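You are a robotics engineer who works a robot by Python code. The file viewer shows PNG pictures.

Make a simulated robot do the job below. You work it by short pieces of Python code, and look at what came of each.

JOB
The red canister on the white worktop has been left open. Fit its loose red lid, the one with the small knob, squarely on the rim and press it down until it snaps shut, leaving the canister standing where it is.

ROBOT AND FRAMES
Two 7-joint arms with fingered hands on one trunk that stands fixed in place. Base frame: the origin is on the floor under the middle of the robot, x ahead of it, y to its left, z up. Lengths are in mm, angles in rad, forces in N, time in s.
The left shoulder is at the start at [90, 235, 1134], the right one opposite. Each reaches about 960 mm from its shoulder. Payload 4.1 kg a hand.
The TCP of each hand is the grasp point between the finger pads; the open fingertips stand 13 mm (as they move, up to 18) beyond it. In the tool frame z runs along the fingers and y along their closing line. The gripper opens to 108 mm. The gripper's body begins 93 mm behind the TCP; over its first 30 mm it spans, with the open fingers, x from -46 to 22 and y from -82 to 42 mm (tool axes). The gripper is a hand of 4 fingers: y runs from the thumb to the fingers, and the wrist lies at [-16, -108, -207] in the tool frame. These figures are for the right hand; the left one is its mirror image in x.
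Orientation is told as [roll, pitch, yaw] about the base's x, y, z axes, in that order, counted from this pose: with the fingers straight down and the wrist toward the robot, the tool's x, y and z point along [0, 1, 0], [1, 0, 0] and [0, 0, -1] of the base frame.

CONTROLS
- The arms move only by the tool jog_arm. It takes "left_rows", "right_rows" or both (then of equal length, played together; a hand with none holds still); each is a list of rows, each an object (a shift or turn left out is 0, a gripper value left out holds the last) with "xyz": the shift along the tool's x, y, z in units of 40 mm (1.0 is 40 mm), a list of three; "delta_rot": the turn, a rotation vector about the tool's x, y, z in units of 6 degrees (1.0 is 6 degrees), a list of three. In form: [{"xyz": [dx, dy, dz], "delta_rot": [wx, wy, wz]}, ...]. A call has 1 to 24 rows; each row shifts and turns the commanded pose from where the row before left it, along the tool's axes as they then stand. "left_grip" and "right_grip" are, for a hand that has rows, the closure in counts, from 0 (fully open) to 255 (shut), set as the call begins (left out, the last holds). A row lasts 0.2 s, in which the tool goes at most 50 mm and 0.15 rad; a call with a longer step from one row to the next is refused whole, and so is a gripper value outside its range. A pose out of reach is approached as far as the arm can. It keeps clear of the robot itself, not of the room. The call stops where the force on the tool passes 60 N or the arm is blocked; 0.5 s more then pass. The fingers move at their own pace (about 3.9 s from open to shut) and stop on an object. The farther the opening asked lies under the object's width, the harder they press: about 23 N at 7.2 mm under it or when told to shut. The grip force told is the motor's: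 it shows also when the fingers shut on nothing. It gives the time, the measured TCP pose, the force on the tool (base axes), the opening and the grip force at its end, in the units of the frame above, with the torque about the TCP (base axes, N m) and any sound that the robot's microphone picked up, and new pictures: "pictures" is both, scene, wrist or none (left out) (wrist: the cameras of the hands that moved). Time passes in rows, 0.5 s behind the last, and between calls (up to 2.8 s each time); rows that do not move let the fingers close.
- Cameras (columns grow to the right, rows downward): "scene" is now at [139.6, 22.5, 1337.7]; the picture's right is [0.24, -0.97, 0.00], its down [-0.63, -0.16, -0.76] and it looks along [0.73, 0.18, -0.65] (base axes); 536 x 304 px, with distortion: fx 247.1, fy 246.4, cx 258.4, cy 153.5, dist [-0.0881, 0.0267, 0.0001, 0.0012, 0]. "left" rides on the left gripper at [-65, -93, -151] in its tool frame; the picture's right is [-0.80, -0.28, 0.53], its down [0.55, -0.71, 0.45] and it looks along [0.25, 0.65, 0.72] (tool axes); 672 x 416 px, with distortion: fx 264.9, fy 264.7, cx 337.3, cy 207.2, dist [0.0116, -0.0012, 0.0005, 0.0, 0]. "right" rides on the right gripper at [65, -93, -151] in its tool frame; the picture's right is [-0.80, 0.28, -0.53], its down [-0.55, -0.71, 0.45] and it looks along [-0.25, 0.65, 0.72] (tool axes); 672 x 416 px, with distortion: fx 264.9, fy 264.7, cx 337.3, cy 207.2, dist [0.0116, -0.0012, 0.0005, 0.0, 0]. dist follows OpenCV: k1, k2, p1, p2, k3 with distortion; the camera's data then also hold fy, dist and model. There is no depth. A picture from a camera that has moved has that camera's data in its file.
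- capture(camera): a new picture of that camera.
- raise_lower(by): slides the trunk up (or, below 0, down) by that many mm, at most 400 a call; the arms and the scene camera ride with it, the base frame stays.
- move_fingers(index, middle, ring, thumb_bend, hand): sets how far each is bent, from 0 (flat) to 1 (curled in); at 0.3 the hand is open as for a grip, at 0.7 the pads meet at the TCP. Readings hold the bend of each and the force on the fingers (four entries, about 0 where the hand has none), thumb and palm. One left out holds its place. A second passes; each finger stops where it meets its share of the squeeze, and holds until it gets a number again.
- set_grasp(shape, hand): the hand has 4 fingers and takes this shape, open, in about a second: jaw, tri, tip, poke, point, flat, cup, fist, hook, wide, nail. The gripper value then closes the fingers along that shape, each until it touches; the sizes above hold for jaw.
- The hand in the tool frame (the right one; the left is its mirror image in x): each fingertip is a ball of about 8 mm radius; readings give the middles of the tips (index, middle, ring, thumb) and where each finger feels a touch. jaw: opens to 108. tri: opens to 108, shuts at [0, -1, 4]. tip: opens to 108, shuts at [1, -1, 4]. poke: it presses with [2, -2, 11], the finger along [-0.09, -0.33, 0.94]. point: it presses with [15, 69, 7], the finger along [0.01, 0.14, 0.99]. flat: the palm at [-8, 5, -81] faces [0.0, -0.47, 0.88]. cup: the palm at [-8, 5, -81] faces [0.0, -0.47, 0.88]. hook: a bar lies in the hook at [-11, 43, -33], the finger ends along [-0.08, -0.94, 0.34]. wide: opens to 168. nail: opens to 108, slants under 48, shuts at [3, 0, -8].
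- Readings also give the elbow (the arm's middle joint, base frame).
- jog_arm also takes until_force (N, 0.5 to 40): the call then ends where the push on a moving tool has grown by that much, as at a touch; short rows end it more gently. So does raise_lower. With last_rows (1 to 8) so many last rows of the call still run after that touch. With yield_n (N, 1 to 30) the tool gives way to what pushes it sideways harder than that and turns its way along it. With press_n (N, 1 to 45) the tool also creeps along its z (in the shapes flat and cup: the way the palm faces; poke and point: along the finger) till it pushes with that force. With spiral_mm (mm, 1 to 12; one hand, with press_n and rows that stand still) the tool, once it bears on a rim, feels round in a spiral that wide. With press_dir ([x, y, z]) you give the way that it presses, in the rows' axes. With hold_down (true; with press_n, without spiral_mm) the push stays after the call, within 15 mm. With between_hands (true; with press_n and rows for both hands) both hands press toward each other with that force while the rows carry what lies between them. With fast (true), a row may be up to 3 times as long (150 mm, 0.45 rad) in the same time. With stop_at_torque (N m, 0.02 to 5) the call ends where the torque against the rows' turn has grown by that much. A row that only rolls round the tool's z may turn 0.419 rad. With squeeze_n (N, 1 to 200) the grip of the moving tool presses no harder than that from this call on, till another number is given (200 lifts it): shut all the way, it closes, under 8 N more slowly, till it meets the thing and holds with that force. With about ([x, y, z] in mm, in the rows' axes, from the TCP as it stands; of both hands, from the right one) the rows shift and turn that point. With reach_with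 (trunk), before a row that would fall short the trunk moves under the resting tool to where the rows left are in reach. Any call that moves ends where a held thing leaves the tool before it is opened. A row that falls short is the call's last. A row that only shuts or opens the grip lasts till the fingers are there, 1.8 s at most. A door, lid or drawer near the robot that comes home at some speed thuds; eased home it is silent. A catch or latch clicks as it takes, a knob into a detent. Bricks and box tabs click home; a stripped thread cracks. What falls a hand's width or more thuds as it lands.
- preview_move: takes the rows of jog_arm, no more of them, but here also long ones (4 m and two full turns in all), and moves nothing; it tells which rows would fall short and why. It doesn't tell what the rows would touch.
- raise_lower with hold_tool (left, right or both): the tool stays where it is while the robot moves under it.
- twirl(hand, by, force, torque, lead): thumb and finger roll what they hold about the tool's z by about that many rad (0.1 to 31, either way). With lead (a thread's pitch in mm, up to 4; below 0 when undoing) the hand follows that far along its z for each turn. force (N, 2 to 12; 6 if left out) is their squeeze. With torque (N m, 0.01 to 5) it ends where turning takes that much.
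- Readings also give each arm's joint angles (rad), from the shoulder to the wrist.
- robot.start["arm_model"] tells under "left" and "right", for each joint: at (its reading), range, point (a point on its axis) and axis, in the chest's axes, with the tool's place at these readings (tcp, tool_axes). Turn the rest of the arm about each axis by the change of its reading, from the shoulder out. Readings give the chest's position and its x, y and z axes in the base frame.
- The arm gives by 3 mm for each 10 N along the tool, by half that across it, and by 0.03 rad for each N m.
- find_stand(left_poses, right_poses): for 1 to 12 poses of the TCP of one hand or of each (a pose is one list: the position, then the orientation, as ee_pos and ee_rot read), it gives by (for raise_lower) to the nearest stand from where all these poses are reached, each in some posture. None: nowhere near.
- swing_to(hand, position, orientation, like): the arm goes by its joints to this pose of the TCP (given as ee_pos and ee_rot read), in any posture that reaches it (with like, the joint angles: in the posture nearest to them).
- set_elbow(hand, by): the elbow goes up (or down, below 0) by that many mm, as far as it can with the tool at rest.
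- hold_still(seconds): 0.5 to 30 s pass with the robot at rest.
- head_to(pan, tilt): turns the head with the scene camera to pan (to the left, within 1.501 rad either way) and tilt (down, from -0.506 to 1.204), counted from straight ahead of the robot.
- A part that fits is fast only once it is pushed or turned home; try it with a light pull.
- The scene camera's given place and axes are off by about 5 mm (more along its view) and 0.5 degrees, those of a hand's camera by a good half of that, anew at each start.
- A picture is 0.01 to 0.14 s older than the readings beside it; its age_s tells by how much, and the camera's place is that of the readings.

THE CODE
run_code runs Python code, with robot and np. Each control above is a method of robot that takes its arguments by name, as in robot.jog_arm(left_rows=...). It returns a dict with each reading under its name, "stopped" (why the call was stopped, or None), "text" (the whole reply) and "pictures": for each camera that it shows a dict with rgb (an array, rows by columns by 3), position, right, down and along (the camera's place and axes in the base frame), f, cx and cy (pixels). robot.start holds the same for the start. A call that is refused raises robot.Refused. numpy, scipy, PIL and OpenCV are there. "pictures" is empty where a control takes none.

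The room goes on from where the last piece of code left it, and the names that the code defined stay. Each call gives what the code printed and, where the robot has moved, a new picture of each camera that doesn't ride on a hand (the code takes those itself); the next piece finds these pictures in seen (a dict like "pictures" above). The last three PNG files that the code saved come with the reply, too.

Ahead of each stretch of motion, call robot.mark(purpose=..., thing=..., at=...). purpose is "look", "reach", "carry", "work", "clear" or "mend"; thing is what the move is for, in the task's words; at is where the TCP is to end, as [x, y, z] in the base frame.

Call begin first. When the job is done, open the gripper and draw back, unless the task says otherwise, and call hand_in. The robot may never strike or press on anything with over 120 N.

Request:
begin()

```text
The code runs in /workdir/runs/start0.
time: 0.0
left_ee_pos: [532.4, 418.8, 1243.9]
left_ee_rot: [0.0, 0.002, -0.001]
left_ft_force: [-0.1, 0.1, -0.3]
left_wrist_torque: [-0.02, 0.0, -0.01]
left_grip_width: 107.6
left_finger_force: 0.1
left_shape: jaw
left_bend: [0.3, 0.3, 0.3, 0.3]
left_finger forces: [0.1, 0.0, 0.1, 0.1, 0.0, 0.1]
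left_fingertips: [[-9.2, 60.9, 3.9], [10.4, 61.8, 4.2], [28.1, 61.9, -0.5], [6.9, -60.3, 1.9]]
left_joint angles: [1.157, 1.545, -0.269, 1.998, 1.607, -1.777, 0.761]
left_elbow: [219.1, 586.5, 1214.0]
right_ee_pos: [564.9, -122.5, 1238.1]
right_ee_rot: [0.001, 0.0, 0.0]
right_ft_force: [0.7, 0.0, -0.1]
right_wrist_torque: [-0.02, -0.02, 0.03]
right_grip_width: 108.0
right_finger_force: 0.0
right_shape: jaw
right_bend: [0.3, 0.3, 0.3, 0.3]
right_finger forces: [0.0, 0.1, 0.1, 0.1, 0.0, 0.0]
right_fingertips: [[8.8, 60.2, 4.0], [-10.0, 62.0, 4.4], [-28.2, 62.0, 0.4], [-7.3, -61.2, 1.8]]
right_joint angles: [1.866, 1.059, -0.981, 1.669, -1.653, 1.737, -2.129]
right_elbow: [368.6, -433.1, 1320.2]
trunk travel left (down, up): [-628.0, 312.0]
chest position: [3.3, 1.2, 1119.9]
chest axes: [[1.0, 0.0, -0.0036], [0.0, 1.0, -0.001], [0.0036, 0.001, 1.0]]
head pan, tilt: [0.244, 0.707]
at 0 s; pictures: scene
```

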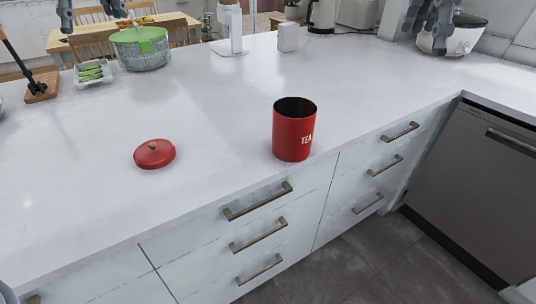

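```python
import numpy as np, cv2, json
from PIL import Image
print(robot.start.keys())
print(robot.start['text'])
print(robot.start['arm_model'])
P={}
for c in ['scene','left','right']:
    r=robot.capture(camera=c)
    p=r['pictures'][c]; P[c]=p
    print(c,{k:v for k,v in p.items() if k!='rgb'})
Image.fromarray(P['scene']['rgb']).resize((536*3,304*3),Image.BICUBIC).save('s.png')
Image.fromarray(P['left']['rgb']).resize((672*2,416*2),Image.BICUBIC).save('l.png')
Image.fromarray(P['right']['rgb']).resize((672*2,416*2),Image.BICUBIC).save('r.png')
```

```text
dict_keys(['stopped', 'text', 'time', 'left_ee_pos', 'left_ee_rot', 'left_ft_force', 'left_wrist_torque', 'left_grip_width', 'left_finger_force', 'left_shape', 'left_bend', 'left_finger forces', 'left_fingertips', 'left_joint angles', 'left_elbow', 'right_ee_pos', 'right_ee_rot', 'right_ft_force', 'right_wrist_torque', 'right_grip_width', 'right_finger_force', 'right_shape', 'right_bend', 'right_finger forces', 'right_fingertips', 'right_joint angles', 'right_elbow', 'trunk travel left (down, up)', 'chest position', 'chest axes', 'head pan, tilt', 'pictures', 'arm_model'])
time: 0.0
left_ee_pos: [532.4, 418.8, 1243.9]
left_ee_rot: [0.0, 0.002, -0.001]
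left_ft_force: [-0.1, 0.1, -0.3]
left_wrist_torque: [-0.02, 0.0, -0.01]
left_grip_width: 107.6
left_finger_force: 0.1
left_shape: jaw
left_bend: [0.3, 0.3, 0.3, 0.3]
left_finger forces: [0.1, 0.0, 0.1, 0.1, 0.0, 0.1]
left_fingertips: [[-9.2, 60.9, 3.9], [10.4, 61.8, 4.2], [28.1, 61.9, -0.5], [6.9, -60.3, 1.9]]
left_joint angles: [1.157, 1.545, -0.269, 1.998, 1.607, -1.777, 0.761]
left_elbow: [219.1, 586.5, 1214.0]
right_ee_pos: [564.9, -122.5, 1238.1]
right_ee_rot: [0.001, 0.0, 0.0]
right_ft_force: [0.7, 0.0, -0.1]
right_wrist_torque: [-0.02, -0.02, 0.03]
right_grip_width: 108.0
right_finger_force: 0.0
right_shape: jaw
right_bend: [0.3, 0.3, 0.3, 0.3]
right_finger forces: [0.0, 0.1, 0.1, 0.1, 0.0, 0.0]
right_fingertips: [[8.8, 60.2, 4.0], [-10.0, 62.0, 4.4], [-28.2, 62.0, 0.4], [-7.3, -61.2, 1.8]]
right_joint angles: [1.866, 1.059, -0.981, 1.669, -1.653, 1.737, -2.129]
right_elbow: [368.6, -433.1, 1320.2]
trunk travel left (down, up): [-628.0, 312.0]
chest position: [3.3, 1.2, 1119.9]
chest axes: [[1.0, 0.0, -0.0036], [0.0, 1.0, -0.001], [0.0036, 0.001, 1.0]]
head pan, tilt: [0.244, 0.707]
{'left': {'at': [1.15628, 1.54531, -0.26843, 1.99893, 1.60815, -1.77744, 0.76149], 'range': [[-1.15192, 2.96706], [-0.40143, 2.56563], [-2.56563, 2.56563], [0.03491, 2.51327], [-2.86234, 2.86234], [-2.00713, 2.00713], [-3.00197, 3.00197]], 'point': [[65.9, 164.5, 0.7], [85.8, 234.3, 13.3], [119.3, 342.6, 31.5], [217.0, 585.5, 97.0], [279.8, 537.1, 173.5], [414.1, 432.5, 333.8], [447.4, 432.5, 290.1]], 'axis': [[0.0011, -0.955, -0.2965], [0.3995, -0.2714, 0.8756], [-0.292, -0.9431, -0.159], [0.7319, -0.1134, -0.6719], [-0.4388, 0.676, -0.592], [-0.5483, -0.7234, -0.4196], [-0.6068, -0.0011, 0.7949]], 'slides': [False, False, False, False, False, False, False], 'tcp': [523.6, 416.6, 127.5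], 'tool_axes': [[-0.0002, 1.0, 0.0013], [1.0, 0.0002, 0.0062], [0.0062, 0.0013, -1.0]]}, 'right': {'at': [1.86558, 1.05976, -0.9814, 1.66819, -1.65265, 1.73625, -2.1286], 'range': [[-1.15192, 2.96706], [-0.40143, 2.56563], [-2.56563, 2.56563], [0.03491, 2.51327], [-2.86234, 2.86234], [-2.00713, 2.00713], [-3.00197, 3.00197]], 'point': [[65.9, -166.8, 0.4], [86.6, -232.1, 27.2], [166.2, -300.6, 73.9], [363.8, -435.7, 198.4], [420.1, -363.7, 260.1], [446.9, -141.5, 327.5], [480.3, -141.4, 283.7]], 'axis': [[-0.0011, -0.9556, 0.2946], [0.2939, -0.2819, -0.9133], [0.6923, -0.5961, 0.4067], [-0.6106, -0.1836, 0.7704], [0.3154, 0.8359, 0.4492], [-0.6741, 0.5305, -0.514], [0.6069, 0.0011, -0.7948]], 'slides': [False, False, False, False, False, False, False], 'tcp': [556.5, -125.0, 121.2], 'tool_axes': [[0.0004, 1.0, 0.0017], [1.0, -0.0004, 0.0064], [0.0064, 0.0017, -1.0]]}}
scene {'position': array([ 139.6,   22.5, 1337.7]), 'right': array([ 2.423e-01, -9.702e-01,  1.000e-04]), 'down': array([-0.6334, -0.1582, -0.7574]), 'along': array([ 0.7349,  0.1834, -0.6529]), 'f': 247.1, 'cx': 258.4, 'cy': 153.5, 'fy': 246.4, 'dist': array([-0.0881,  0.0267,  0.0001,  0.0012,  0.    ]), 'model': 'radial', 'age_s': 0.084}
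left {'position': array([ 438.6,  353.8, 1394.4]), 'right': array([-0.2825, -0.798 , -0.5323]), 'down': array([-0.7066,  0.5484, -0.4473]), 'along': array([ 0.6488,  0.2498, -0.7188]), 'f': 264.9, 'cx': 337.3, 'cy': 207.2, 'fy': 264.7, 'dist': array([ 0.0116, -0.0012,  0.0005,  0.    ,  0.    ]), 'model': 'radial', 'age_s': 0.084}
right {'position': array([ 471.2,  -57. , 1389.2]), 'right': array([ 0.2818, -0.7984,  0.5321]), 'down': array([-0.7059, -0.5481, -0.4485]), 'along': array([ 0.6498, -0.2493, -0.718 ]), 'f': 264.9, 'cx': 337.3, 'cy': 207.2, 'fy': 264.7, 'dist': array([ 0.0116, -0.0012,  0.0005,  0.    ,  0.    ]), 'model': 'radial', 'age_s': 0.086}
at 0 s; pictures: s.png, l.png, r.png
```

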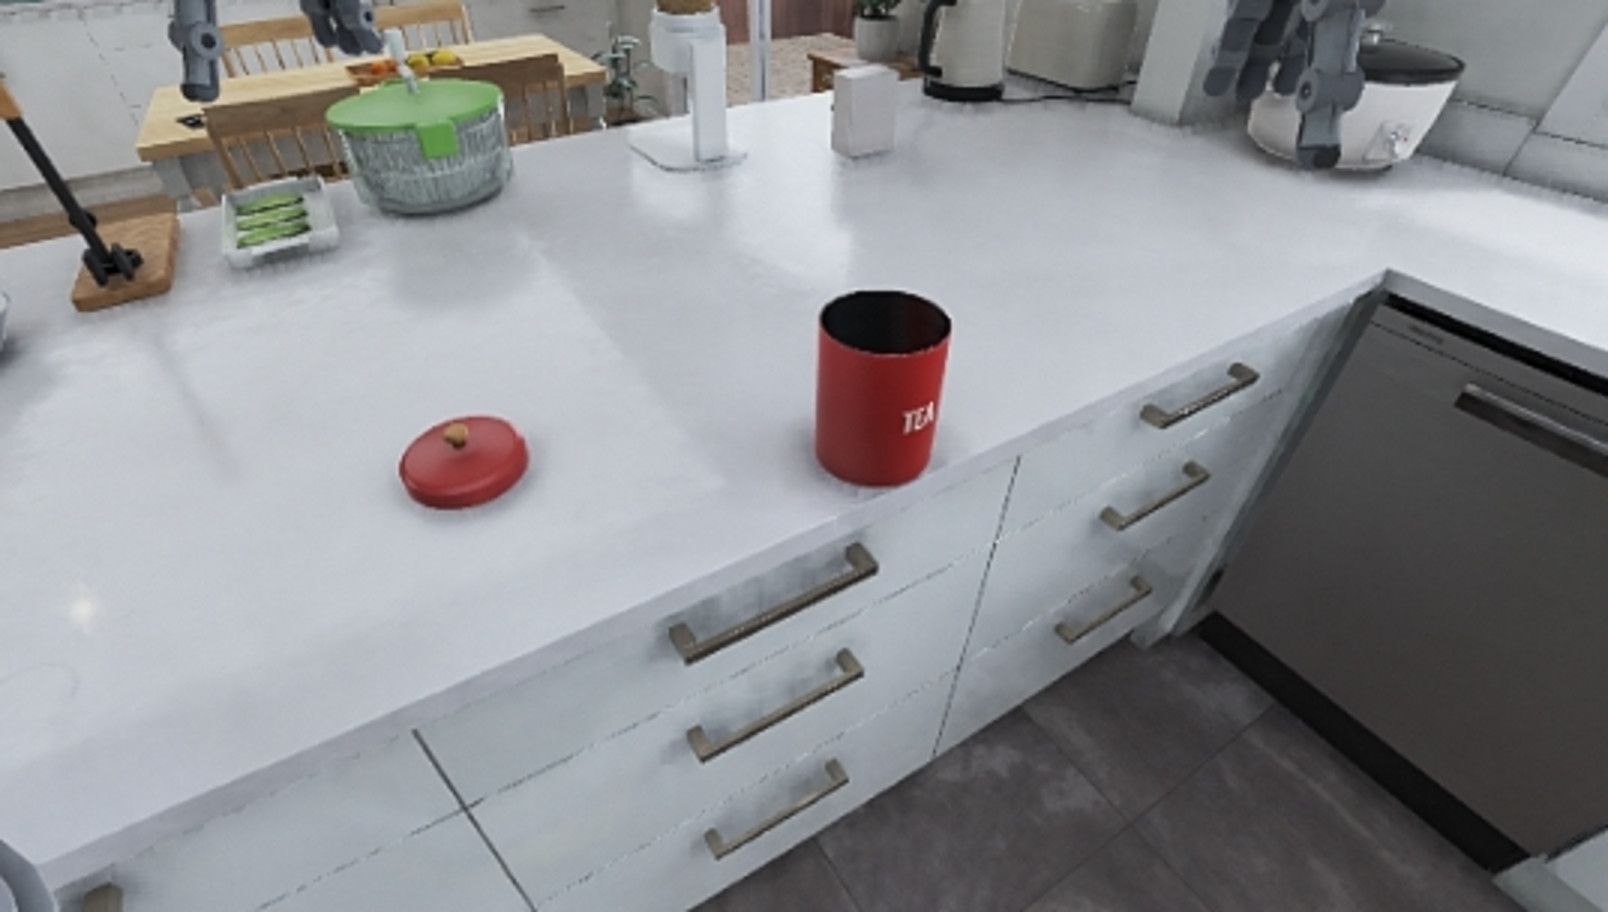

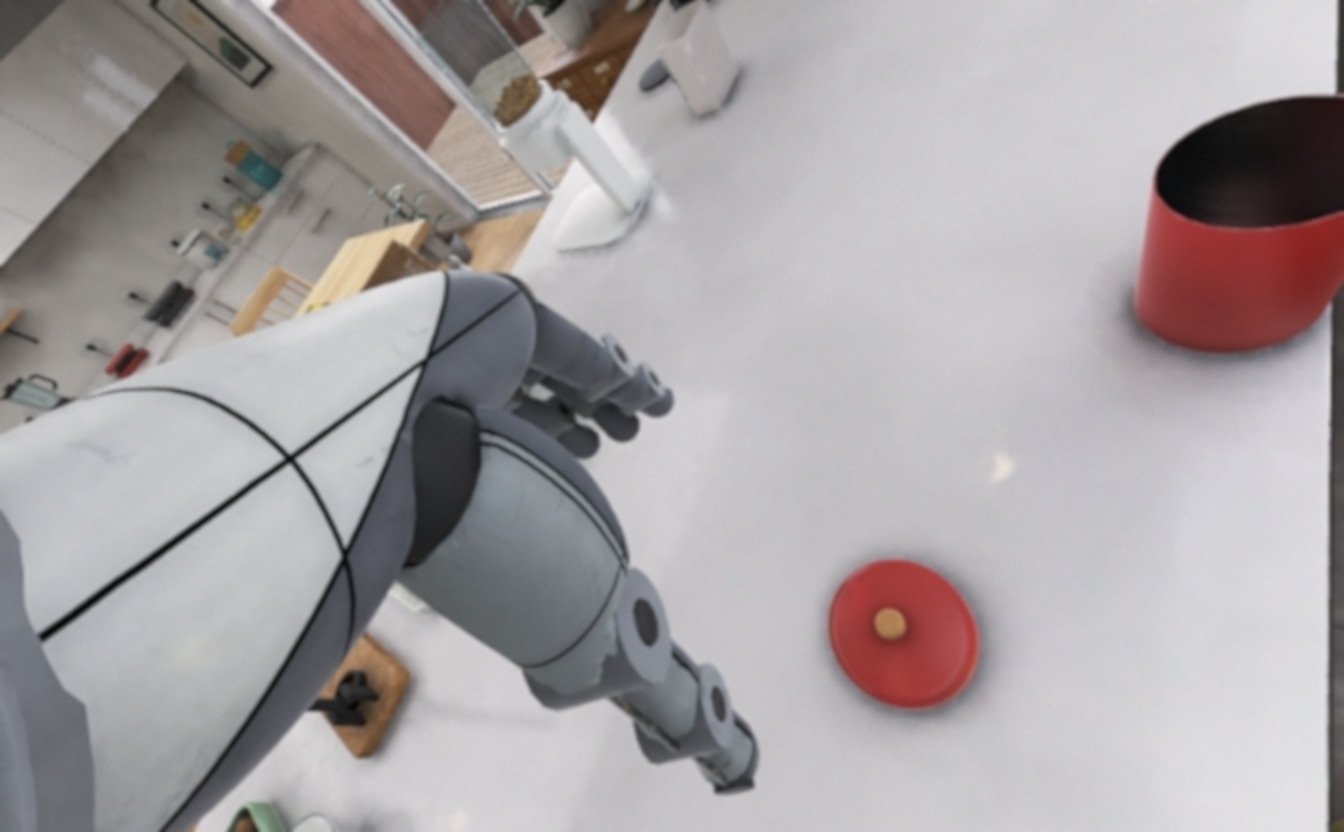

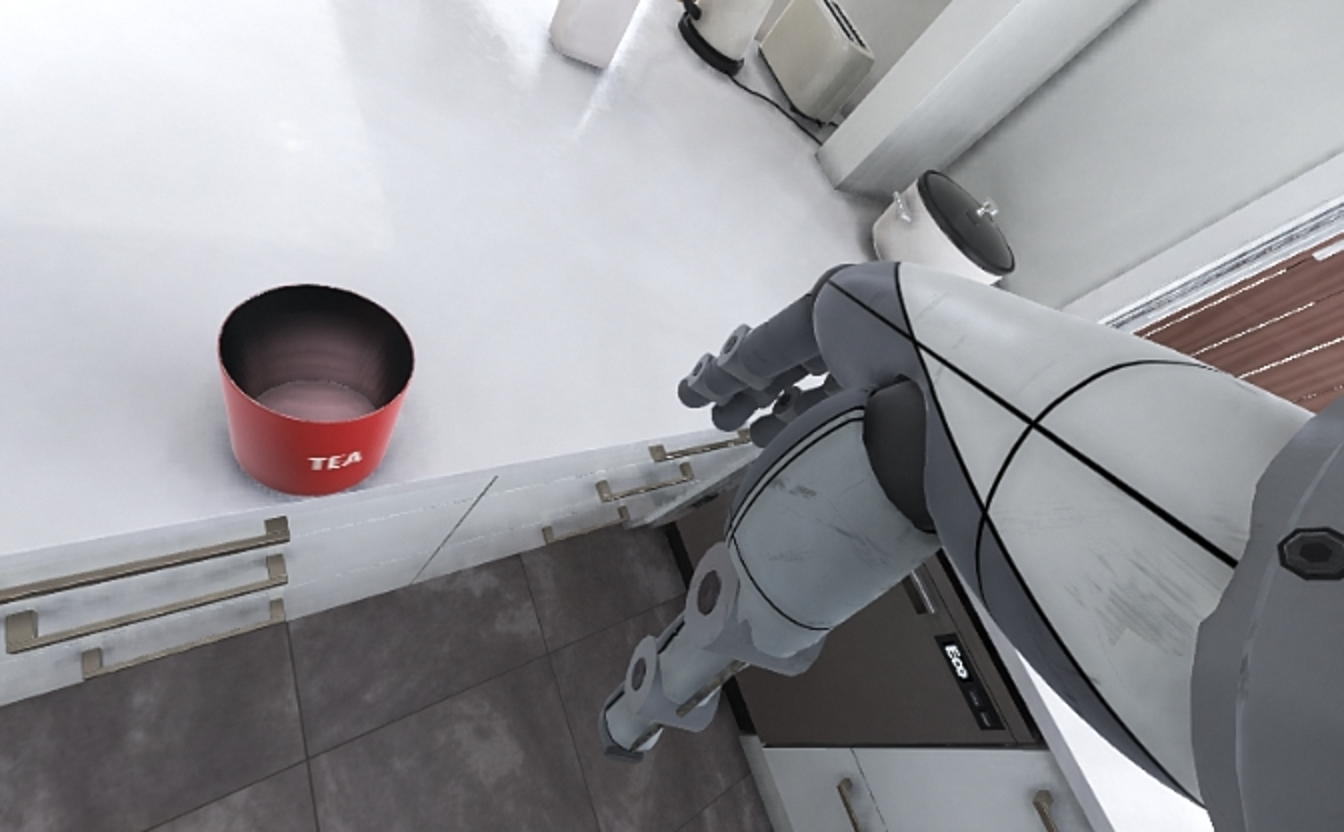

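```python
def Kd(p): return np.array([[p['f'],0,p['cx']],[0,p['fy'],p['cy']],[0,0,1.]]), np.array(p['dist'],float)
def Rc(p): return np.array([p['right'],p['down'],p['along']])
def ray(p,u,v):
    K,d=Kd(p); n=cv2.undistortPoints(np.array([[[u,v]]],float),K,d)[0,0]
    r=Rc(p).T@np.array([n[0],n[1],1]); return r/np.linalg.norm(r)
def proj(p,X):
    X=np.atleast_2d(np.array(X,float)); K,d=Kd(p)
    Xc=(X-p['position'])@Rc(p).T
    return cv2.projectPoints(Xc,np.zeros(3),np.zeros(3),K,d)[0][:,0]
def tri(obs):
    A=np.zeros((3,3));b=np.zeros(3)
    for p,u,v in obs:
        r=ray(p,u,v);M=np.eye(3)-np.outer(r,r);A+=M;b+=M@p['position']
    X=np.linalg.solve(A,b)
    return X,[ (proj(p,X)[0]-[u,v]).round(2) for p,u,v in obs]
def onz(p,u,v,z):
    r=ray(p,u,v);return p['position']+r*(z-p['position'][2])/r[2]
def crop(img,x0,y0,x1,y1,s,name=None,grid=10,pts=None):
    im=cv2.resize(np.ascontiguousarray(img[y0:y1,x0:x1]),None,fx=s,fy=s,interpolation=cv2.INTER_CUBIC)
    if grid:
        for x in range((x0//grid+1)*grid,x1,grid):
            X=int((x-x0+.5)*s);cv2.line(im,(X,0),(X,8),(0,0,255),1);cv2.putText(im,str(x),(X-12,20),0,.4,(0,0,255),1)
        for y in range((y0//grid+1)*grid,y1,grid):
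            Y=int((y-y0+.5)*s);cv2.line(im,(0,Y),(8,Y),(0,0,255),1);cv2.putText(im,str(y),(10,Y+4),0,.4,(0,0,255),1)
    if pts is not None:
        for q,col in pts:
            for u,v in q: cv2.circle(im,(int(round((u-x0+.5)*s)),int(round((v-y0+.5)*s))),1,col,-1)
    if name: Image.fromarray(im).save(name)
    return im
def avg(c,n=6):
    ims=[]
    for i in range(n):
        p=robot.capture(camera=c)['pictures'][c]; ims.append(p['rgb'].astype(float))
    p=dict(p);p['rgb']=np.mean(ims,0).round().astype(np.uint8);return p
P={c:avg(c) for c in P}
a=crop(P['scene']['rgb'],120,125,190,185,12)
b=crop(P['left']['rgb'],400,270,500,370,7.2)
Image.fromarray(np.hstack([a,b])).save('a.png')
crop(P['scene']['rgb'],255,85,335,175,10,'b.png')
crop(P['right']['rgb'],95,130,225,260,7,'c.png')
print(tri([(P['scene'],151.7,144.2),(P['left'],444.5,311.5)]))
```

```text
(array([544.76150523, 409.29641319, 947.96535613]), [array([-1.21,  0.51]), array([ 0.43, -2.14])])
at 0 s; pictures: a.png, b.png, c.png
```

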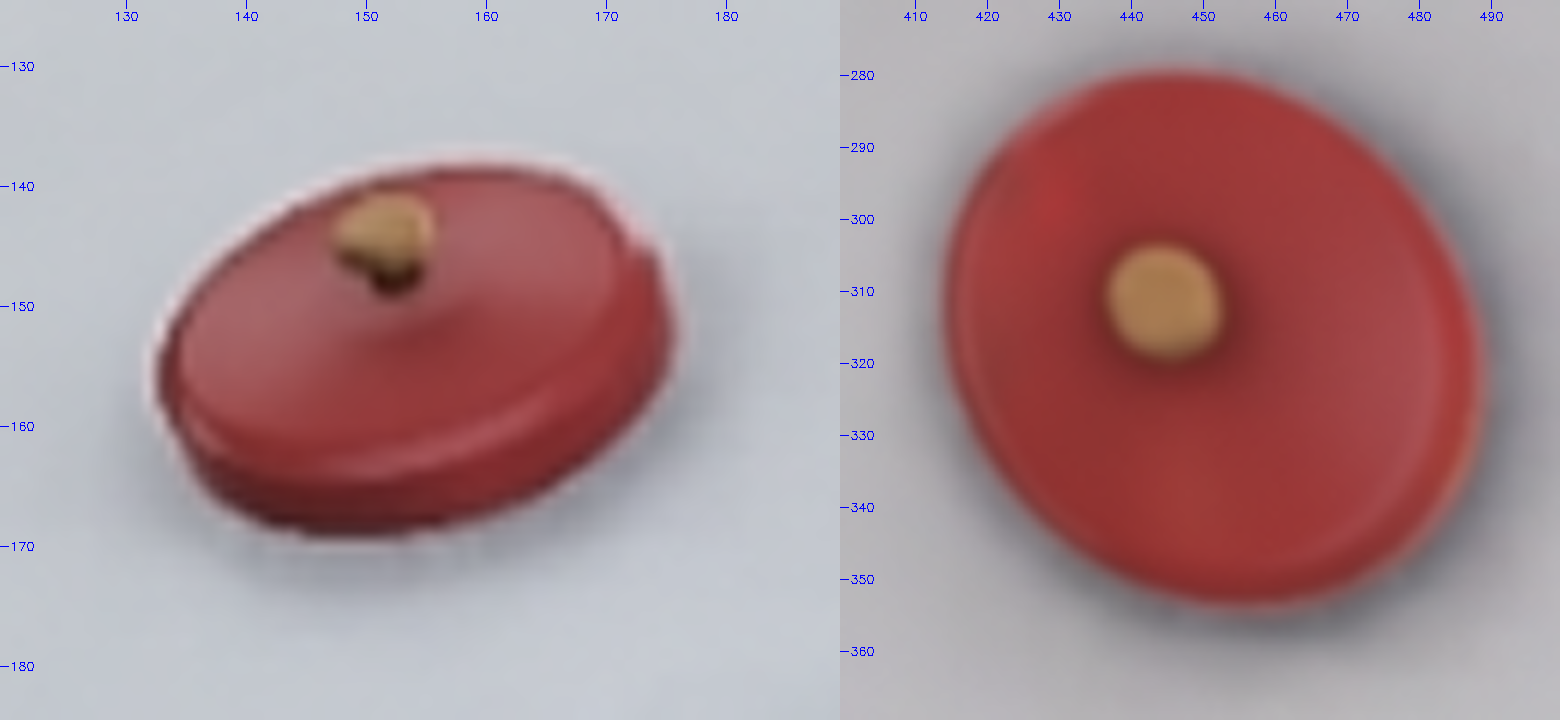

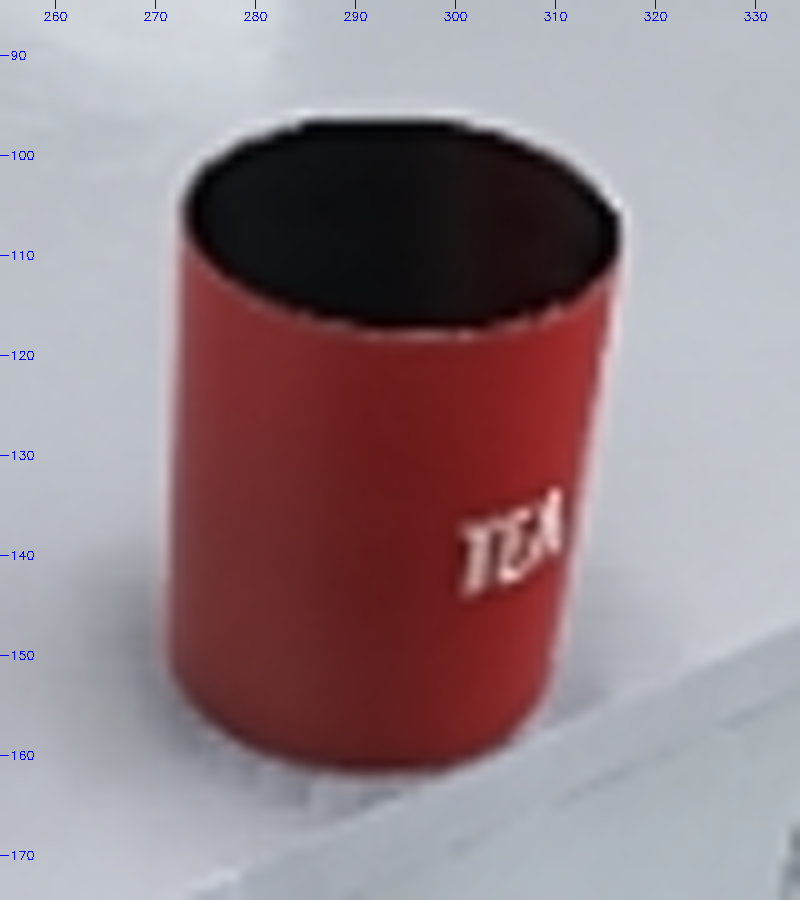

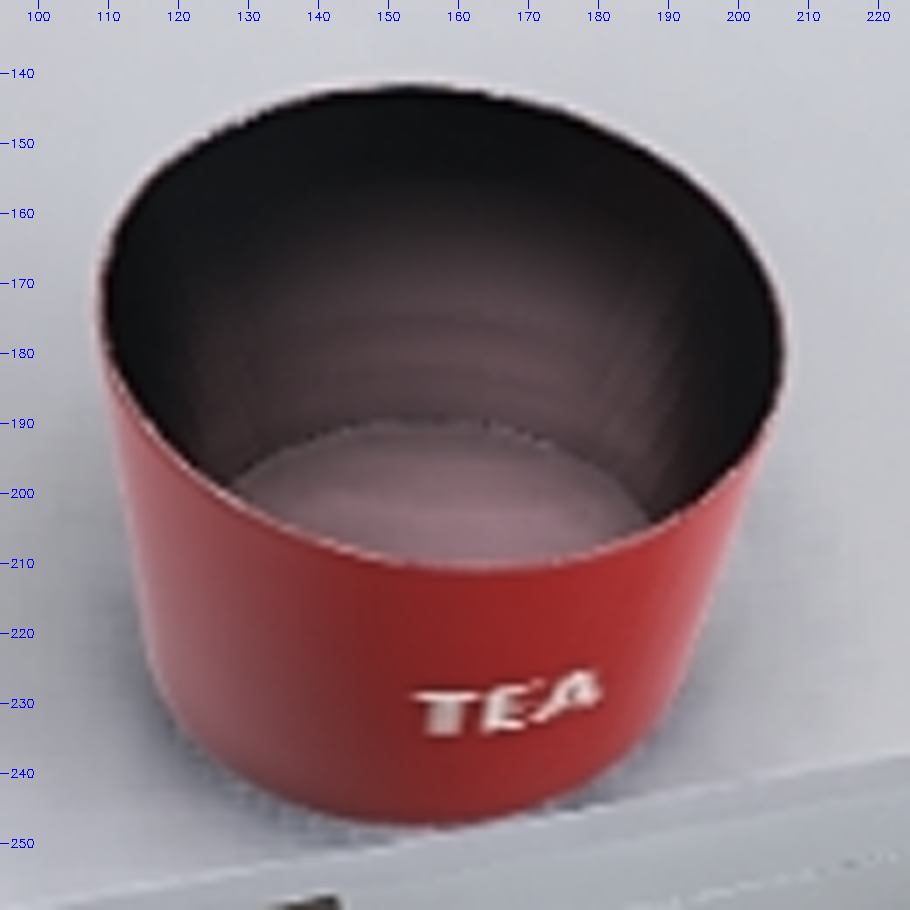

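```python
from scipy.optimize import least_squares
from scipy.spatial.transform import Rotation as Rot
from scipy.spatial import ConvexHull
from scipy import ndimage as ndi
def contour(p,box,seed,thr=None,S=6,ch=1):
    x0,y0,x1,y1=box
    im=cv2.resize(p['rgb'][y0:y1,x0:x1].astype(np.float32),None,fx=S,fy=S,interpolation=cv2.INTER_CUBIC)
    g=im[...,ch]
    red=(im[...,0]-im[...,1])
    m=((g<thr)|(red>35))
    m=ndi.binary_fill_holes(m)
    lab,_=ndi.label(m); m=(lab==lab[int((seed[1]-y0)*S),int((seed[0]-x0)*S)])
    c=max(cv2.findContours(m.astype(np.uint8),cv2.RETR_EXTERNAL,cv2.CHAIN_APPROX_NONE)[0],key=len)[:,0].astype(float)
    c=(c+.5)/S-.5+[x0,y0]
    return c[::S]
def refine(p,c,L=3,ch=1):
    # move each point to max gradient of green along the normal
    g=p['rgb'][...,ch].astype(float)
    cs=ndi.gaussian_filter1d(c,3,axis=0,mode='wrap')
    t=np.roll(cs,-1,0)-np.roll(cs,1,0); t/=np.linalg.norm(t,axis=1)[:,None]
    n=np.c_[t[:,1],-t[:,0]]
    if np.mean(np.sum(n*(c-c.mean(0)),1))<0:n=-n
    s=np.arange(-L,L+.01,.1);out=[]
    co=ndi.spline_filter(g,3)
    for q,nn in zip(c,n):
        pts=q+s[:,None]*nn
        v=ndi.map_coordinates(co,[pts[:,1],pts[:,0]],order=3,prefilter=False,mode='mirror')
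        d=ndi.gaussian_filter1d(np.gradient(v),4); i=np.argmax(d)
        out.append(q+s[i]*nn)
    return np.array(out)
C={}
C['can','scene']=refine(P['scene'],contour(P['scene'],(260,88,330,170),(290,130),95),2)
C['can','right']=refine(P['right'],contour(P['right'],(100,132,215,256),(150,220),90),2)
c=refine(P['left'],contour(P['left'],(555,35,672,185),(600,140),80),3); C['can','left']=c[c[:,0]<660]
C['lid','scene']=refine(P['scene'],contour(P['scene'],(125,130,185,178),(155,155),100),2)
C['lid','left']=refine(P['left'],contour(P['left'],(405,270,500,362),(450,335),75),3)
def hull_dist(pts,c):
    h=pts[ConvexHull(pts).vertices]; e=np.roll(h,-1,0)-h
    n=np.c_[e[:,1],-e[:,0]];n/=np.linalg.norm(n,axis=1)[:,None]
    return np.max(c@n.T-np.sum(h*n,1),axis=1)
th=np.linspace(0,2*np.pi,120,endpoint=False)
def circ(x,y,z,r): return np.c_[x+r*np.cos(th),y+r*np.sin(th),np.full_like(th,z)]
def adj(p,d):
    q=dict(p);R=Rot.from_rotvec(d[3:6]).as_matrix()
    q['position']=p['position']+d[:3]
    for k in('right','down','along'):q[k]=R@p[k]
    return q
cams=['scene','left','right']
def model(x):
    cx,cy,zt,r,H,lx,ly,lr,lh,kz=x[:10]
    return {'can':np.vstack([circ(cx,cy,zt+1,r),circ(cx,cy,zt+H,r)]),
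            'lid':np.vstack([circ(lx,ly,zt,lr),circ(lx,ly,zt+lh-3,lr),circ(lx,ly,zt+lh,lr-3)])}
def res(x):
    m=model(x);out=[]
    Q={c:adj(P[c],x[10+6*i:16+6*i]) for i,c in enumerate(cams)}
    for (o,c),pts in C.items():
        out.append(hull_dist(proj(Q[c],m[o]),pts)/0.5*np.sqrt(20/len(pts)))
    k=[x[5],x[6],x[2]+x[9]]
    out.append((proj(Q['scene'],k)[0]-[151.7,143.8])/.5);out.append((proj(Q['left'],k)[0]-[444.6,311.4])/.5)
    for i,c in enumerate(cams):
        s=1 if c=='scene' else .6
        out.append(x[10+6*i:13+6*i]/(3.5*s));out.append(x[13+6*i:16+6*i]/(.006*s))
    return np.concatenate(out)
x0=np.r_[660,60,910,55,150,545,409,52,15,38,np.zeros(18)]
s=least_squares(res,x0,x_scale=np.r_[np.ones(10),np.tile([1,1,1,.002,.002,.002],3)],loss='soft_l1')
X=s.x;print(X[:10].round(1),X[10:].reshape(3,6).round(4),s.cost)
print(np.sqrt(np.diag(np.linalg.inv(s.jac.T@s.jac)))[:10].round(1))
Q={c:adj(P[c],X[10+6*i:16+6*i]) for i,c in enumerate(cams)};m=model(X)
def ov(o,c): return [(C[o,c],(0,255,0)),(proj(Q[c],m[o]),(255,255,0))]
a=crop(P['scene']['rgb'],120,125,190,185,12,pts=ov('lid','scene'))
b=crop(P['left']['rgb'],400,270,500,370,7.2,pts=ov('lid','left'))
Image.fromarray(np.hstack([a,b])).save('a.png')
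Image.fromarray(np.hstack([crop(P['scene']['rgb'],255,85,335,175,8,pts=ov('can','scene')),crop(P['right']['rgb'],95,135,225,255,6,pts=ov('can','right'))])).save('b.png')
crop(P['left']['rgb'],550,35,672,190,5,'c.png',pts=ov('can','left'))
```

```text
[660.5  63.3 903.4  51.8 135.5 548.9 412.6  54.4  18.9  38.4] [[-1.9811e+00 -9.6920e-01  1.7020e-01 -2.0000e-04  2.3000e-03  9.0000e-04]
 [ 2.9054e+00 -3.2490e-01  1.3810e-01 -4.0000e-04 -3.2000e-03  5.0000e-04]
 [-1.2614e+00  6.9200e-01 -1.9980e-01  1.7000e-03  0.0000e+00  8.0000e-04]] 38.33013572485176
[3.1 1.9 4.4 0.5 1.3 2.7 2.9 0.6 1.3 2.4]
at 0 s; pictures: a.png, b.png, c.png
```

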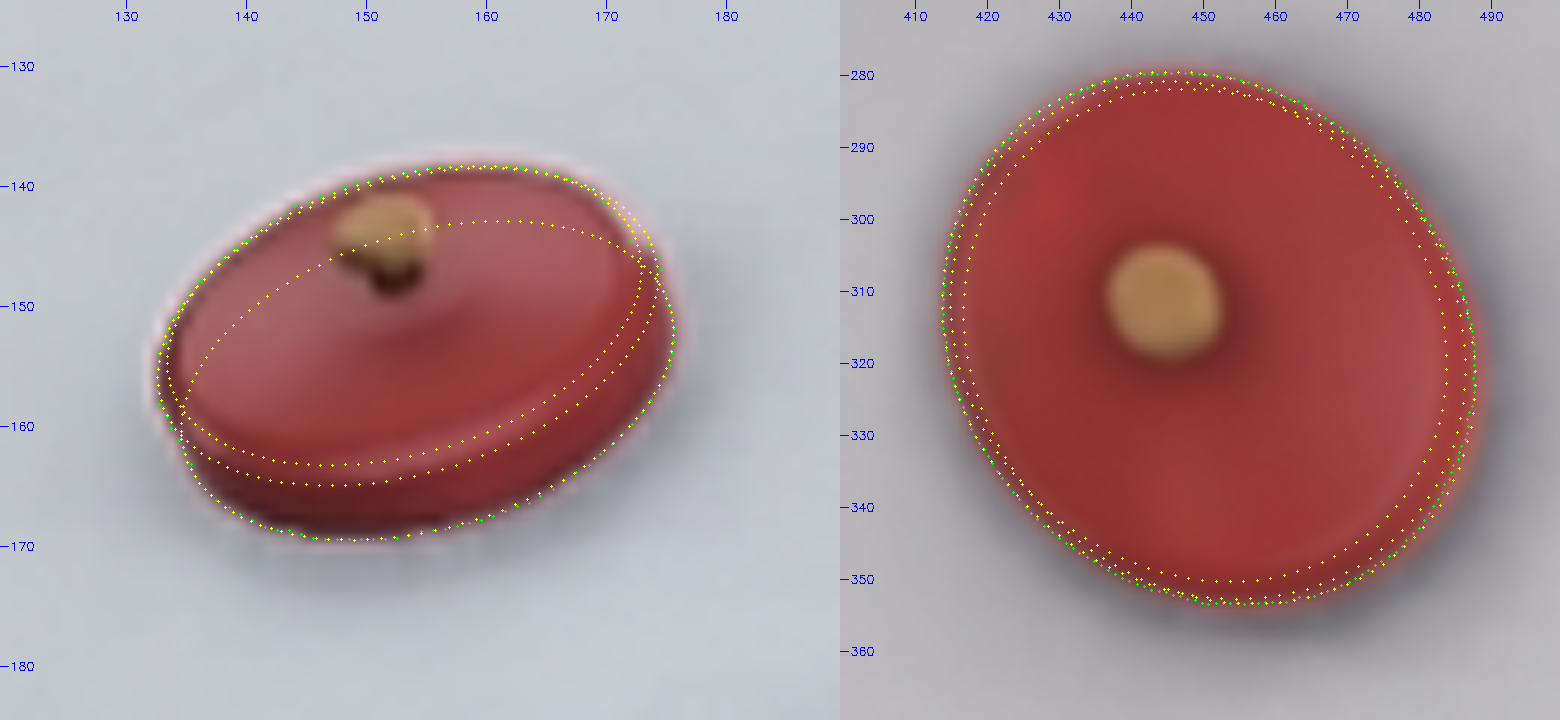

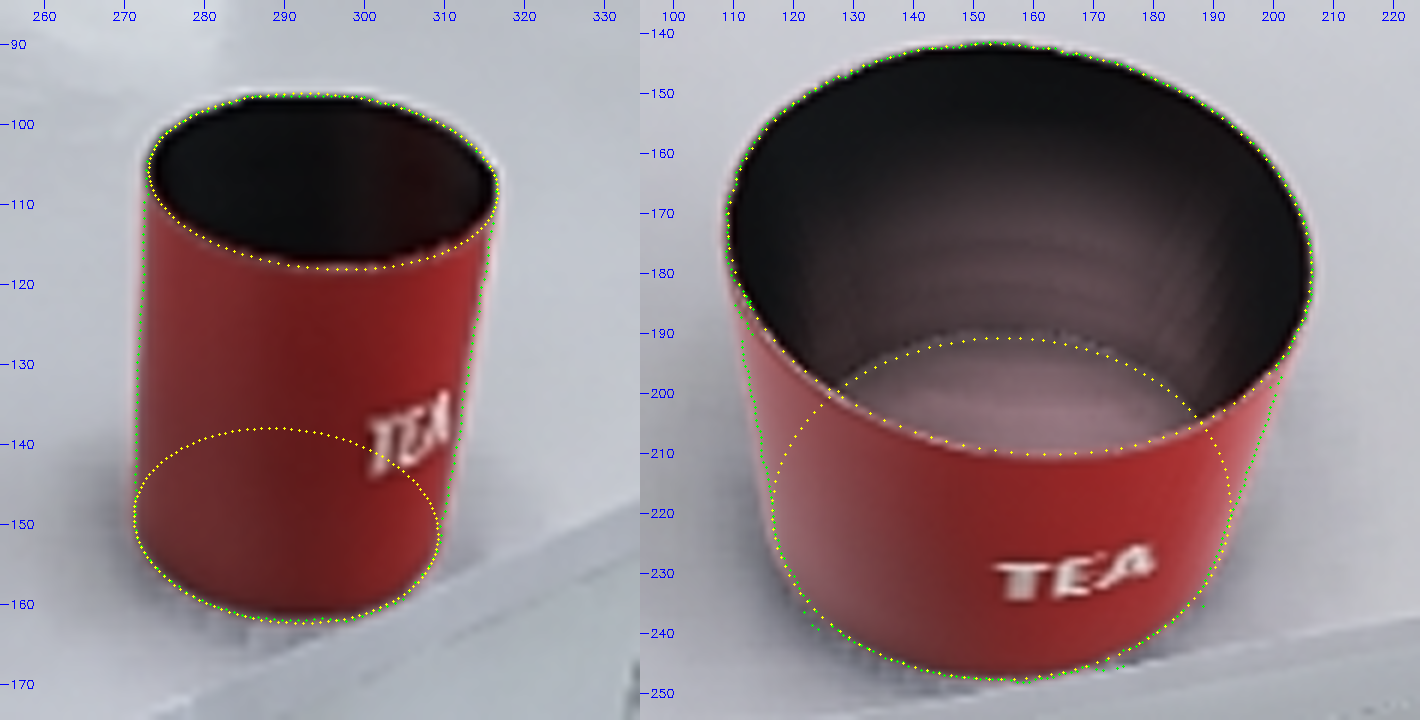

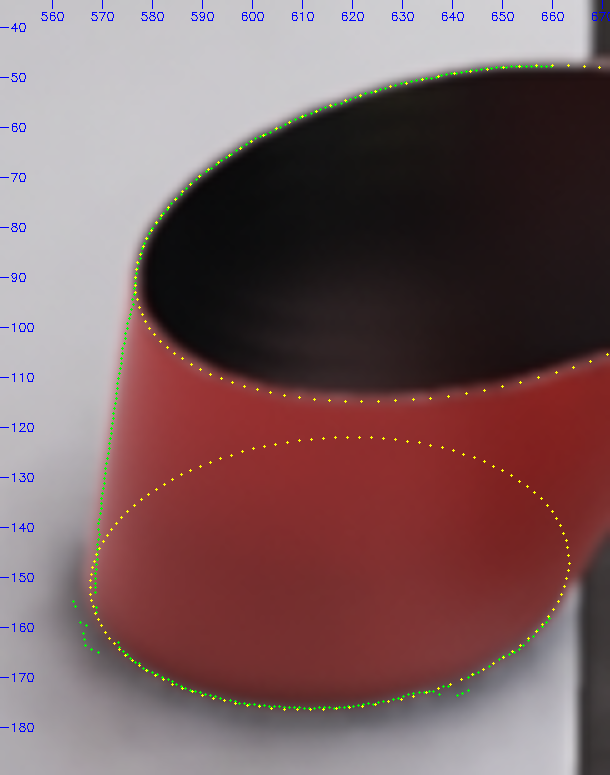

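```python
R0=np.array([[0,1,0],[1,0,0],[0,0,-1.]]).T
def Rof(rpy): return Rot.from_euler('xyz',rpy).as_matrix()@R0
last=robot.start
def rows_to(pos,rpy,n,frm=None,smooth=True):
    p=np.array(last['left_ee_pos'] if frm is None else frm[0],float);R=Rof(last['left_ee_rot'] if frm is None else frm[1])
    w=Rot.from_matrix(R.T@Rof(rpy)).as_rotvec()
    t=np.linspace(0,1,n+1); s=(0.5*t+0.5*(3*t**2-2*t**3)) if smooth else t
    rows=[]
    for i in range(n):
        Ri=R@Rot.from_rotvec(w*s[i]).as_matrix();ds=s[i+1]-s[i]
        rows.append({'xyz':(Ri.T@((np.array(pos)-p)*ds)/40).tolist(),'delta_rot':(w*ds/np.radians(6)).tolist()})
    return rows
def show(r):
    global last
    last=r
    print('\n'.join(l for l in r['text'].split('\n') if not l.startswith('right_')), '\nstopped:',r['stopped'])
wp=[([549,412,1010],[0,0,0]),([549,412,940],[0,0,0]),([560,380,1110],[0,0,0]),([660,63,1110],[0,0,0]),([660,63,1055],[0,0,0])]
rows=[];f=None
for w in wp: rows+=rows_to(*w,1,frm=f);f=w
print(robot.preview_move(left_rows=rows)['text'])
for u,v in [(280,170.5),(300,162),(330,148.5)]: print(onz(Q['scene'],u,v,X[2]).round(1))
for z in range(20,50,4): print(z,proj(Q['scene'],[X[5],X[6],X[2]+z]).round(1))
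for z in [1060,1010,980,945]:
    q=dict(P['left']);q['position']=q['position']+np.array([549,412,z])-robot.start['left_ee_pos']
    print(z,proj(q,[549,412,942]).round(),proj(q,circ(549,412,910,55)).min(0).round(),proj(q,circ(549,412,910,55)).max(0).round())
```

```text
every row is in reach
left fingertips at the last pose, as now bent (base frame): [[721.0, 53.0, 1052.0], [722.0, 72.0, 1052.0], [722.0, 90.0, 1056.0], [599.0, 69.0, 1054.0]]
[574.4  75.7 903.4]
[617.7  31.  903.4]
[692.9 -43.5 903.4]
20 [[153.3 149.7]]
24 [[152.8 148.6]]
28 [[152.4 147.4]]
32 [[152.  146.2]]
36 [[151.6 145.1]]
40 [[151.2 143.9]]
44 [[150.7 142.7]]
48 [[150.3 141.4]]
1060 [[401. 295.]] [366. 253.] [466. 359.]
1010 [[380. 283.]] [345. 238.] [455. 357.]
980 [[365. 274.]] [330. 227.] [447. 355.]
945 [[342. 261.]] [308. 211.] [435. 352.]
at 0 s; pictures: scene
```

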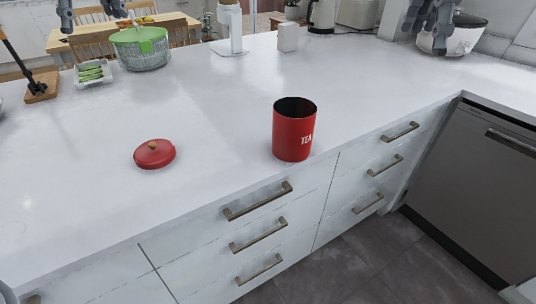

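```python
robot.mark(purpose='reach',thing='red lid',at=[549,412,995])
r=robot.set_grasp(shape='tri',hand='left');show(r)
r=robot.jog_arm(left_rows=rows_to([549,412,995],[0,0,0],10),left_grip=115);show(r)
P2={c:avg(c) for c in cams}
Image.fromarray(P2['left']['rgb']).resize((672*2,416*2),Image.BICUBIC).save('l.png')
crop(P2['left']['rgb'],310,215,470,375,6,'a.png')
crop(P2['scene']['rgb'],100,80,200,185,9,'b.png')
```

```text
time: 0.9
left_ee_pos: [532.1, 418.6, 1243.7]
left_ee_rot: [-0.002, 0.002, -0.001]
left_ft_force: [0.2, 0.1, -0.4]
left_wrist_torque: [0.01, -0.01, 0.03]
left_grip_width: 105.5
left_finger_force: 0.1
left_shape: tri
left_bend: [0.3, 0.3, 0.93, 0.31]
left_finger forces: [0.0, 0.0, 0.0, 0.1, 0.0, 0.0]
left_fingertips: [[-9.9, 61.0, 4.5], [10.4, 61.8, 4.2], [26.0, -7.7, -57.2], [6.9, -60.3, 1.9]]
left_joint angles: [1.155, 1.546, -0.269, 2.0, 1.609, -1.778, 0.763]
left_elbow: [219.1, 586.5, 1214.0]
trunk travel left (down, up): [-628.0, 312.0]
chest position: [3.2, 1.2, 1119.9]
chest axes: [[1.0, 0.0, -0.0036], [0.0, 1.0, -0.001], [0.0036, 0.001, 1.0]]
head pan, tilt: [0.244, 0.707] 
stopped: None
time: 4.1
left_ee_pos: [547.7, 413.0, 997.0]
left_ee_rot: [-0.002, 0.002, -0.001]
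left_ft_force: [-0.7, 0.5, 0.6]
left_wrist_torque: [0.03, 0.03, 0.02]
left_grip_width: 57.1
left_finger_force: 0.0
left_shape: tri
left_bend: [0.48, 0.48, 0.95, 0.49]
left_finger forces: [0.0, 0.0, 0.0, 0.1, 0.0, 0.0]
left_fingertips: [[-8.8, 36.3, 4.0], [9.4, 37.5, 3.2], [27.0, -7.8, -59.9], [4.2, -36.8, 2.6]]
left_joint angles: [0.426, 1.573, -0.25, 2.297, 1.194, -1.25, 0.913]
left_elbow: [153.5, 616.9, 1137.6]
left joints allow a turn about the tool's z of: [3.84, -2.094]
trunk travel left (down, up): [-628.0, 312.0]
chest position: [3.0, 1.3, 1119.9]
chest axes: [[1.0, 0.0, -0.0034], [0.0, 1.0, -0.001], [0.0034, 0.001, 1.0]]
head pan, tilt: [0.244, 0.707] 
stopped: None
at 4 s; pictures: scene, l.png, a.png, b.png
```

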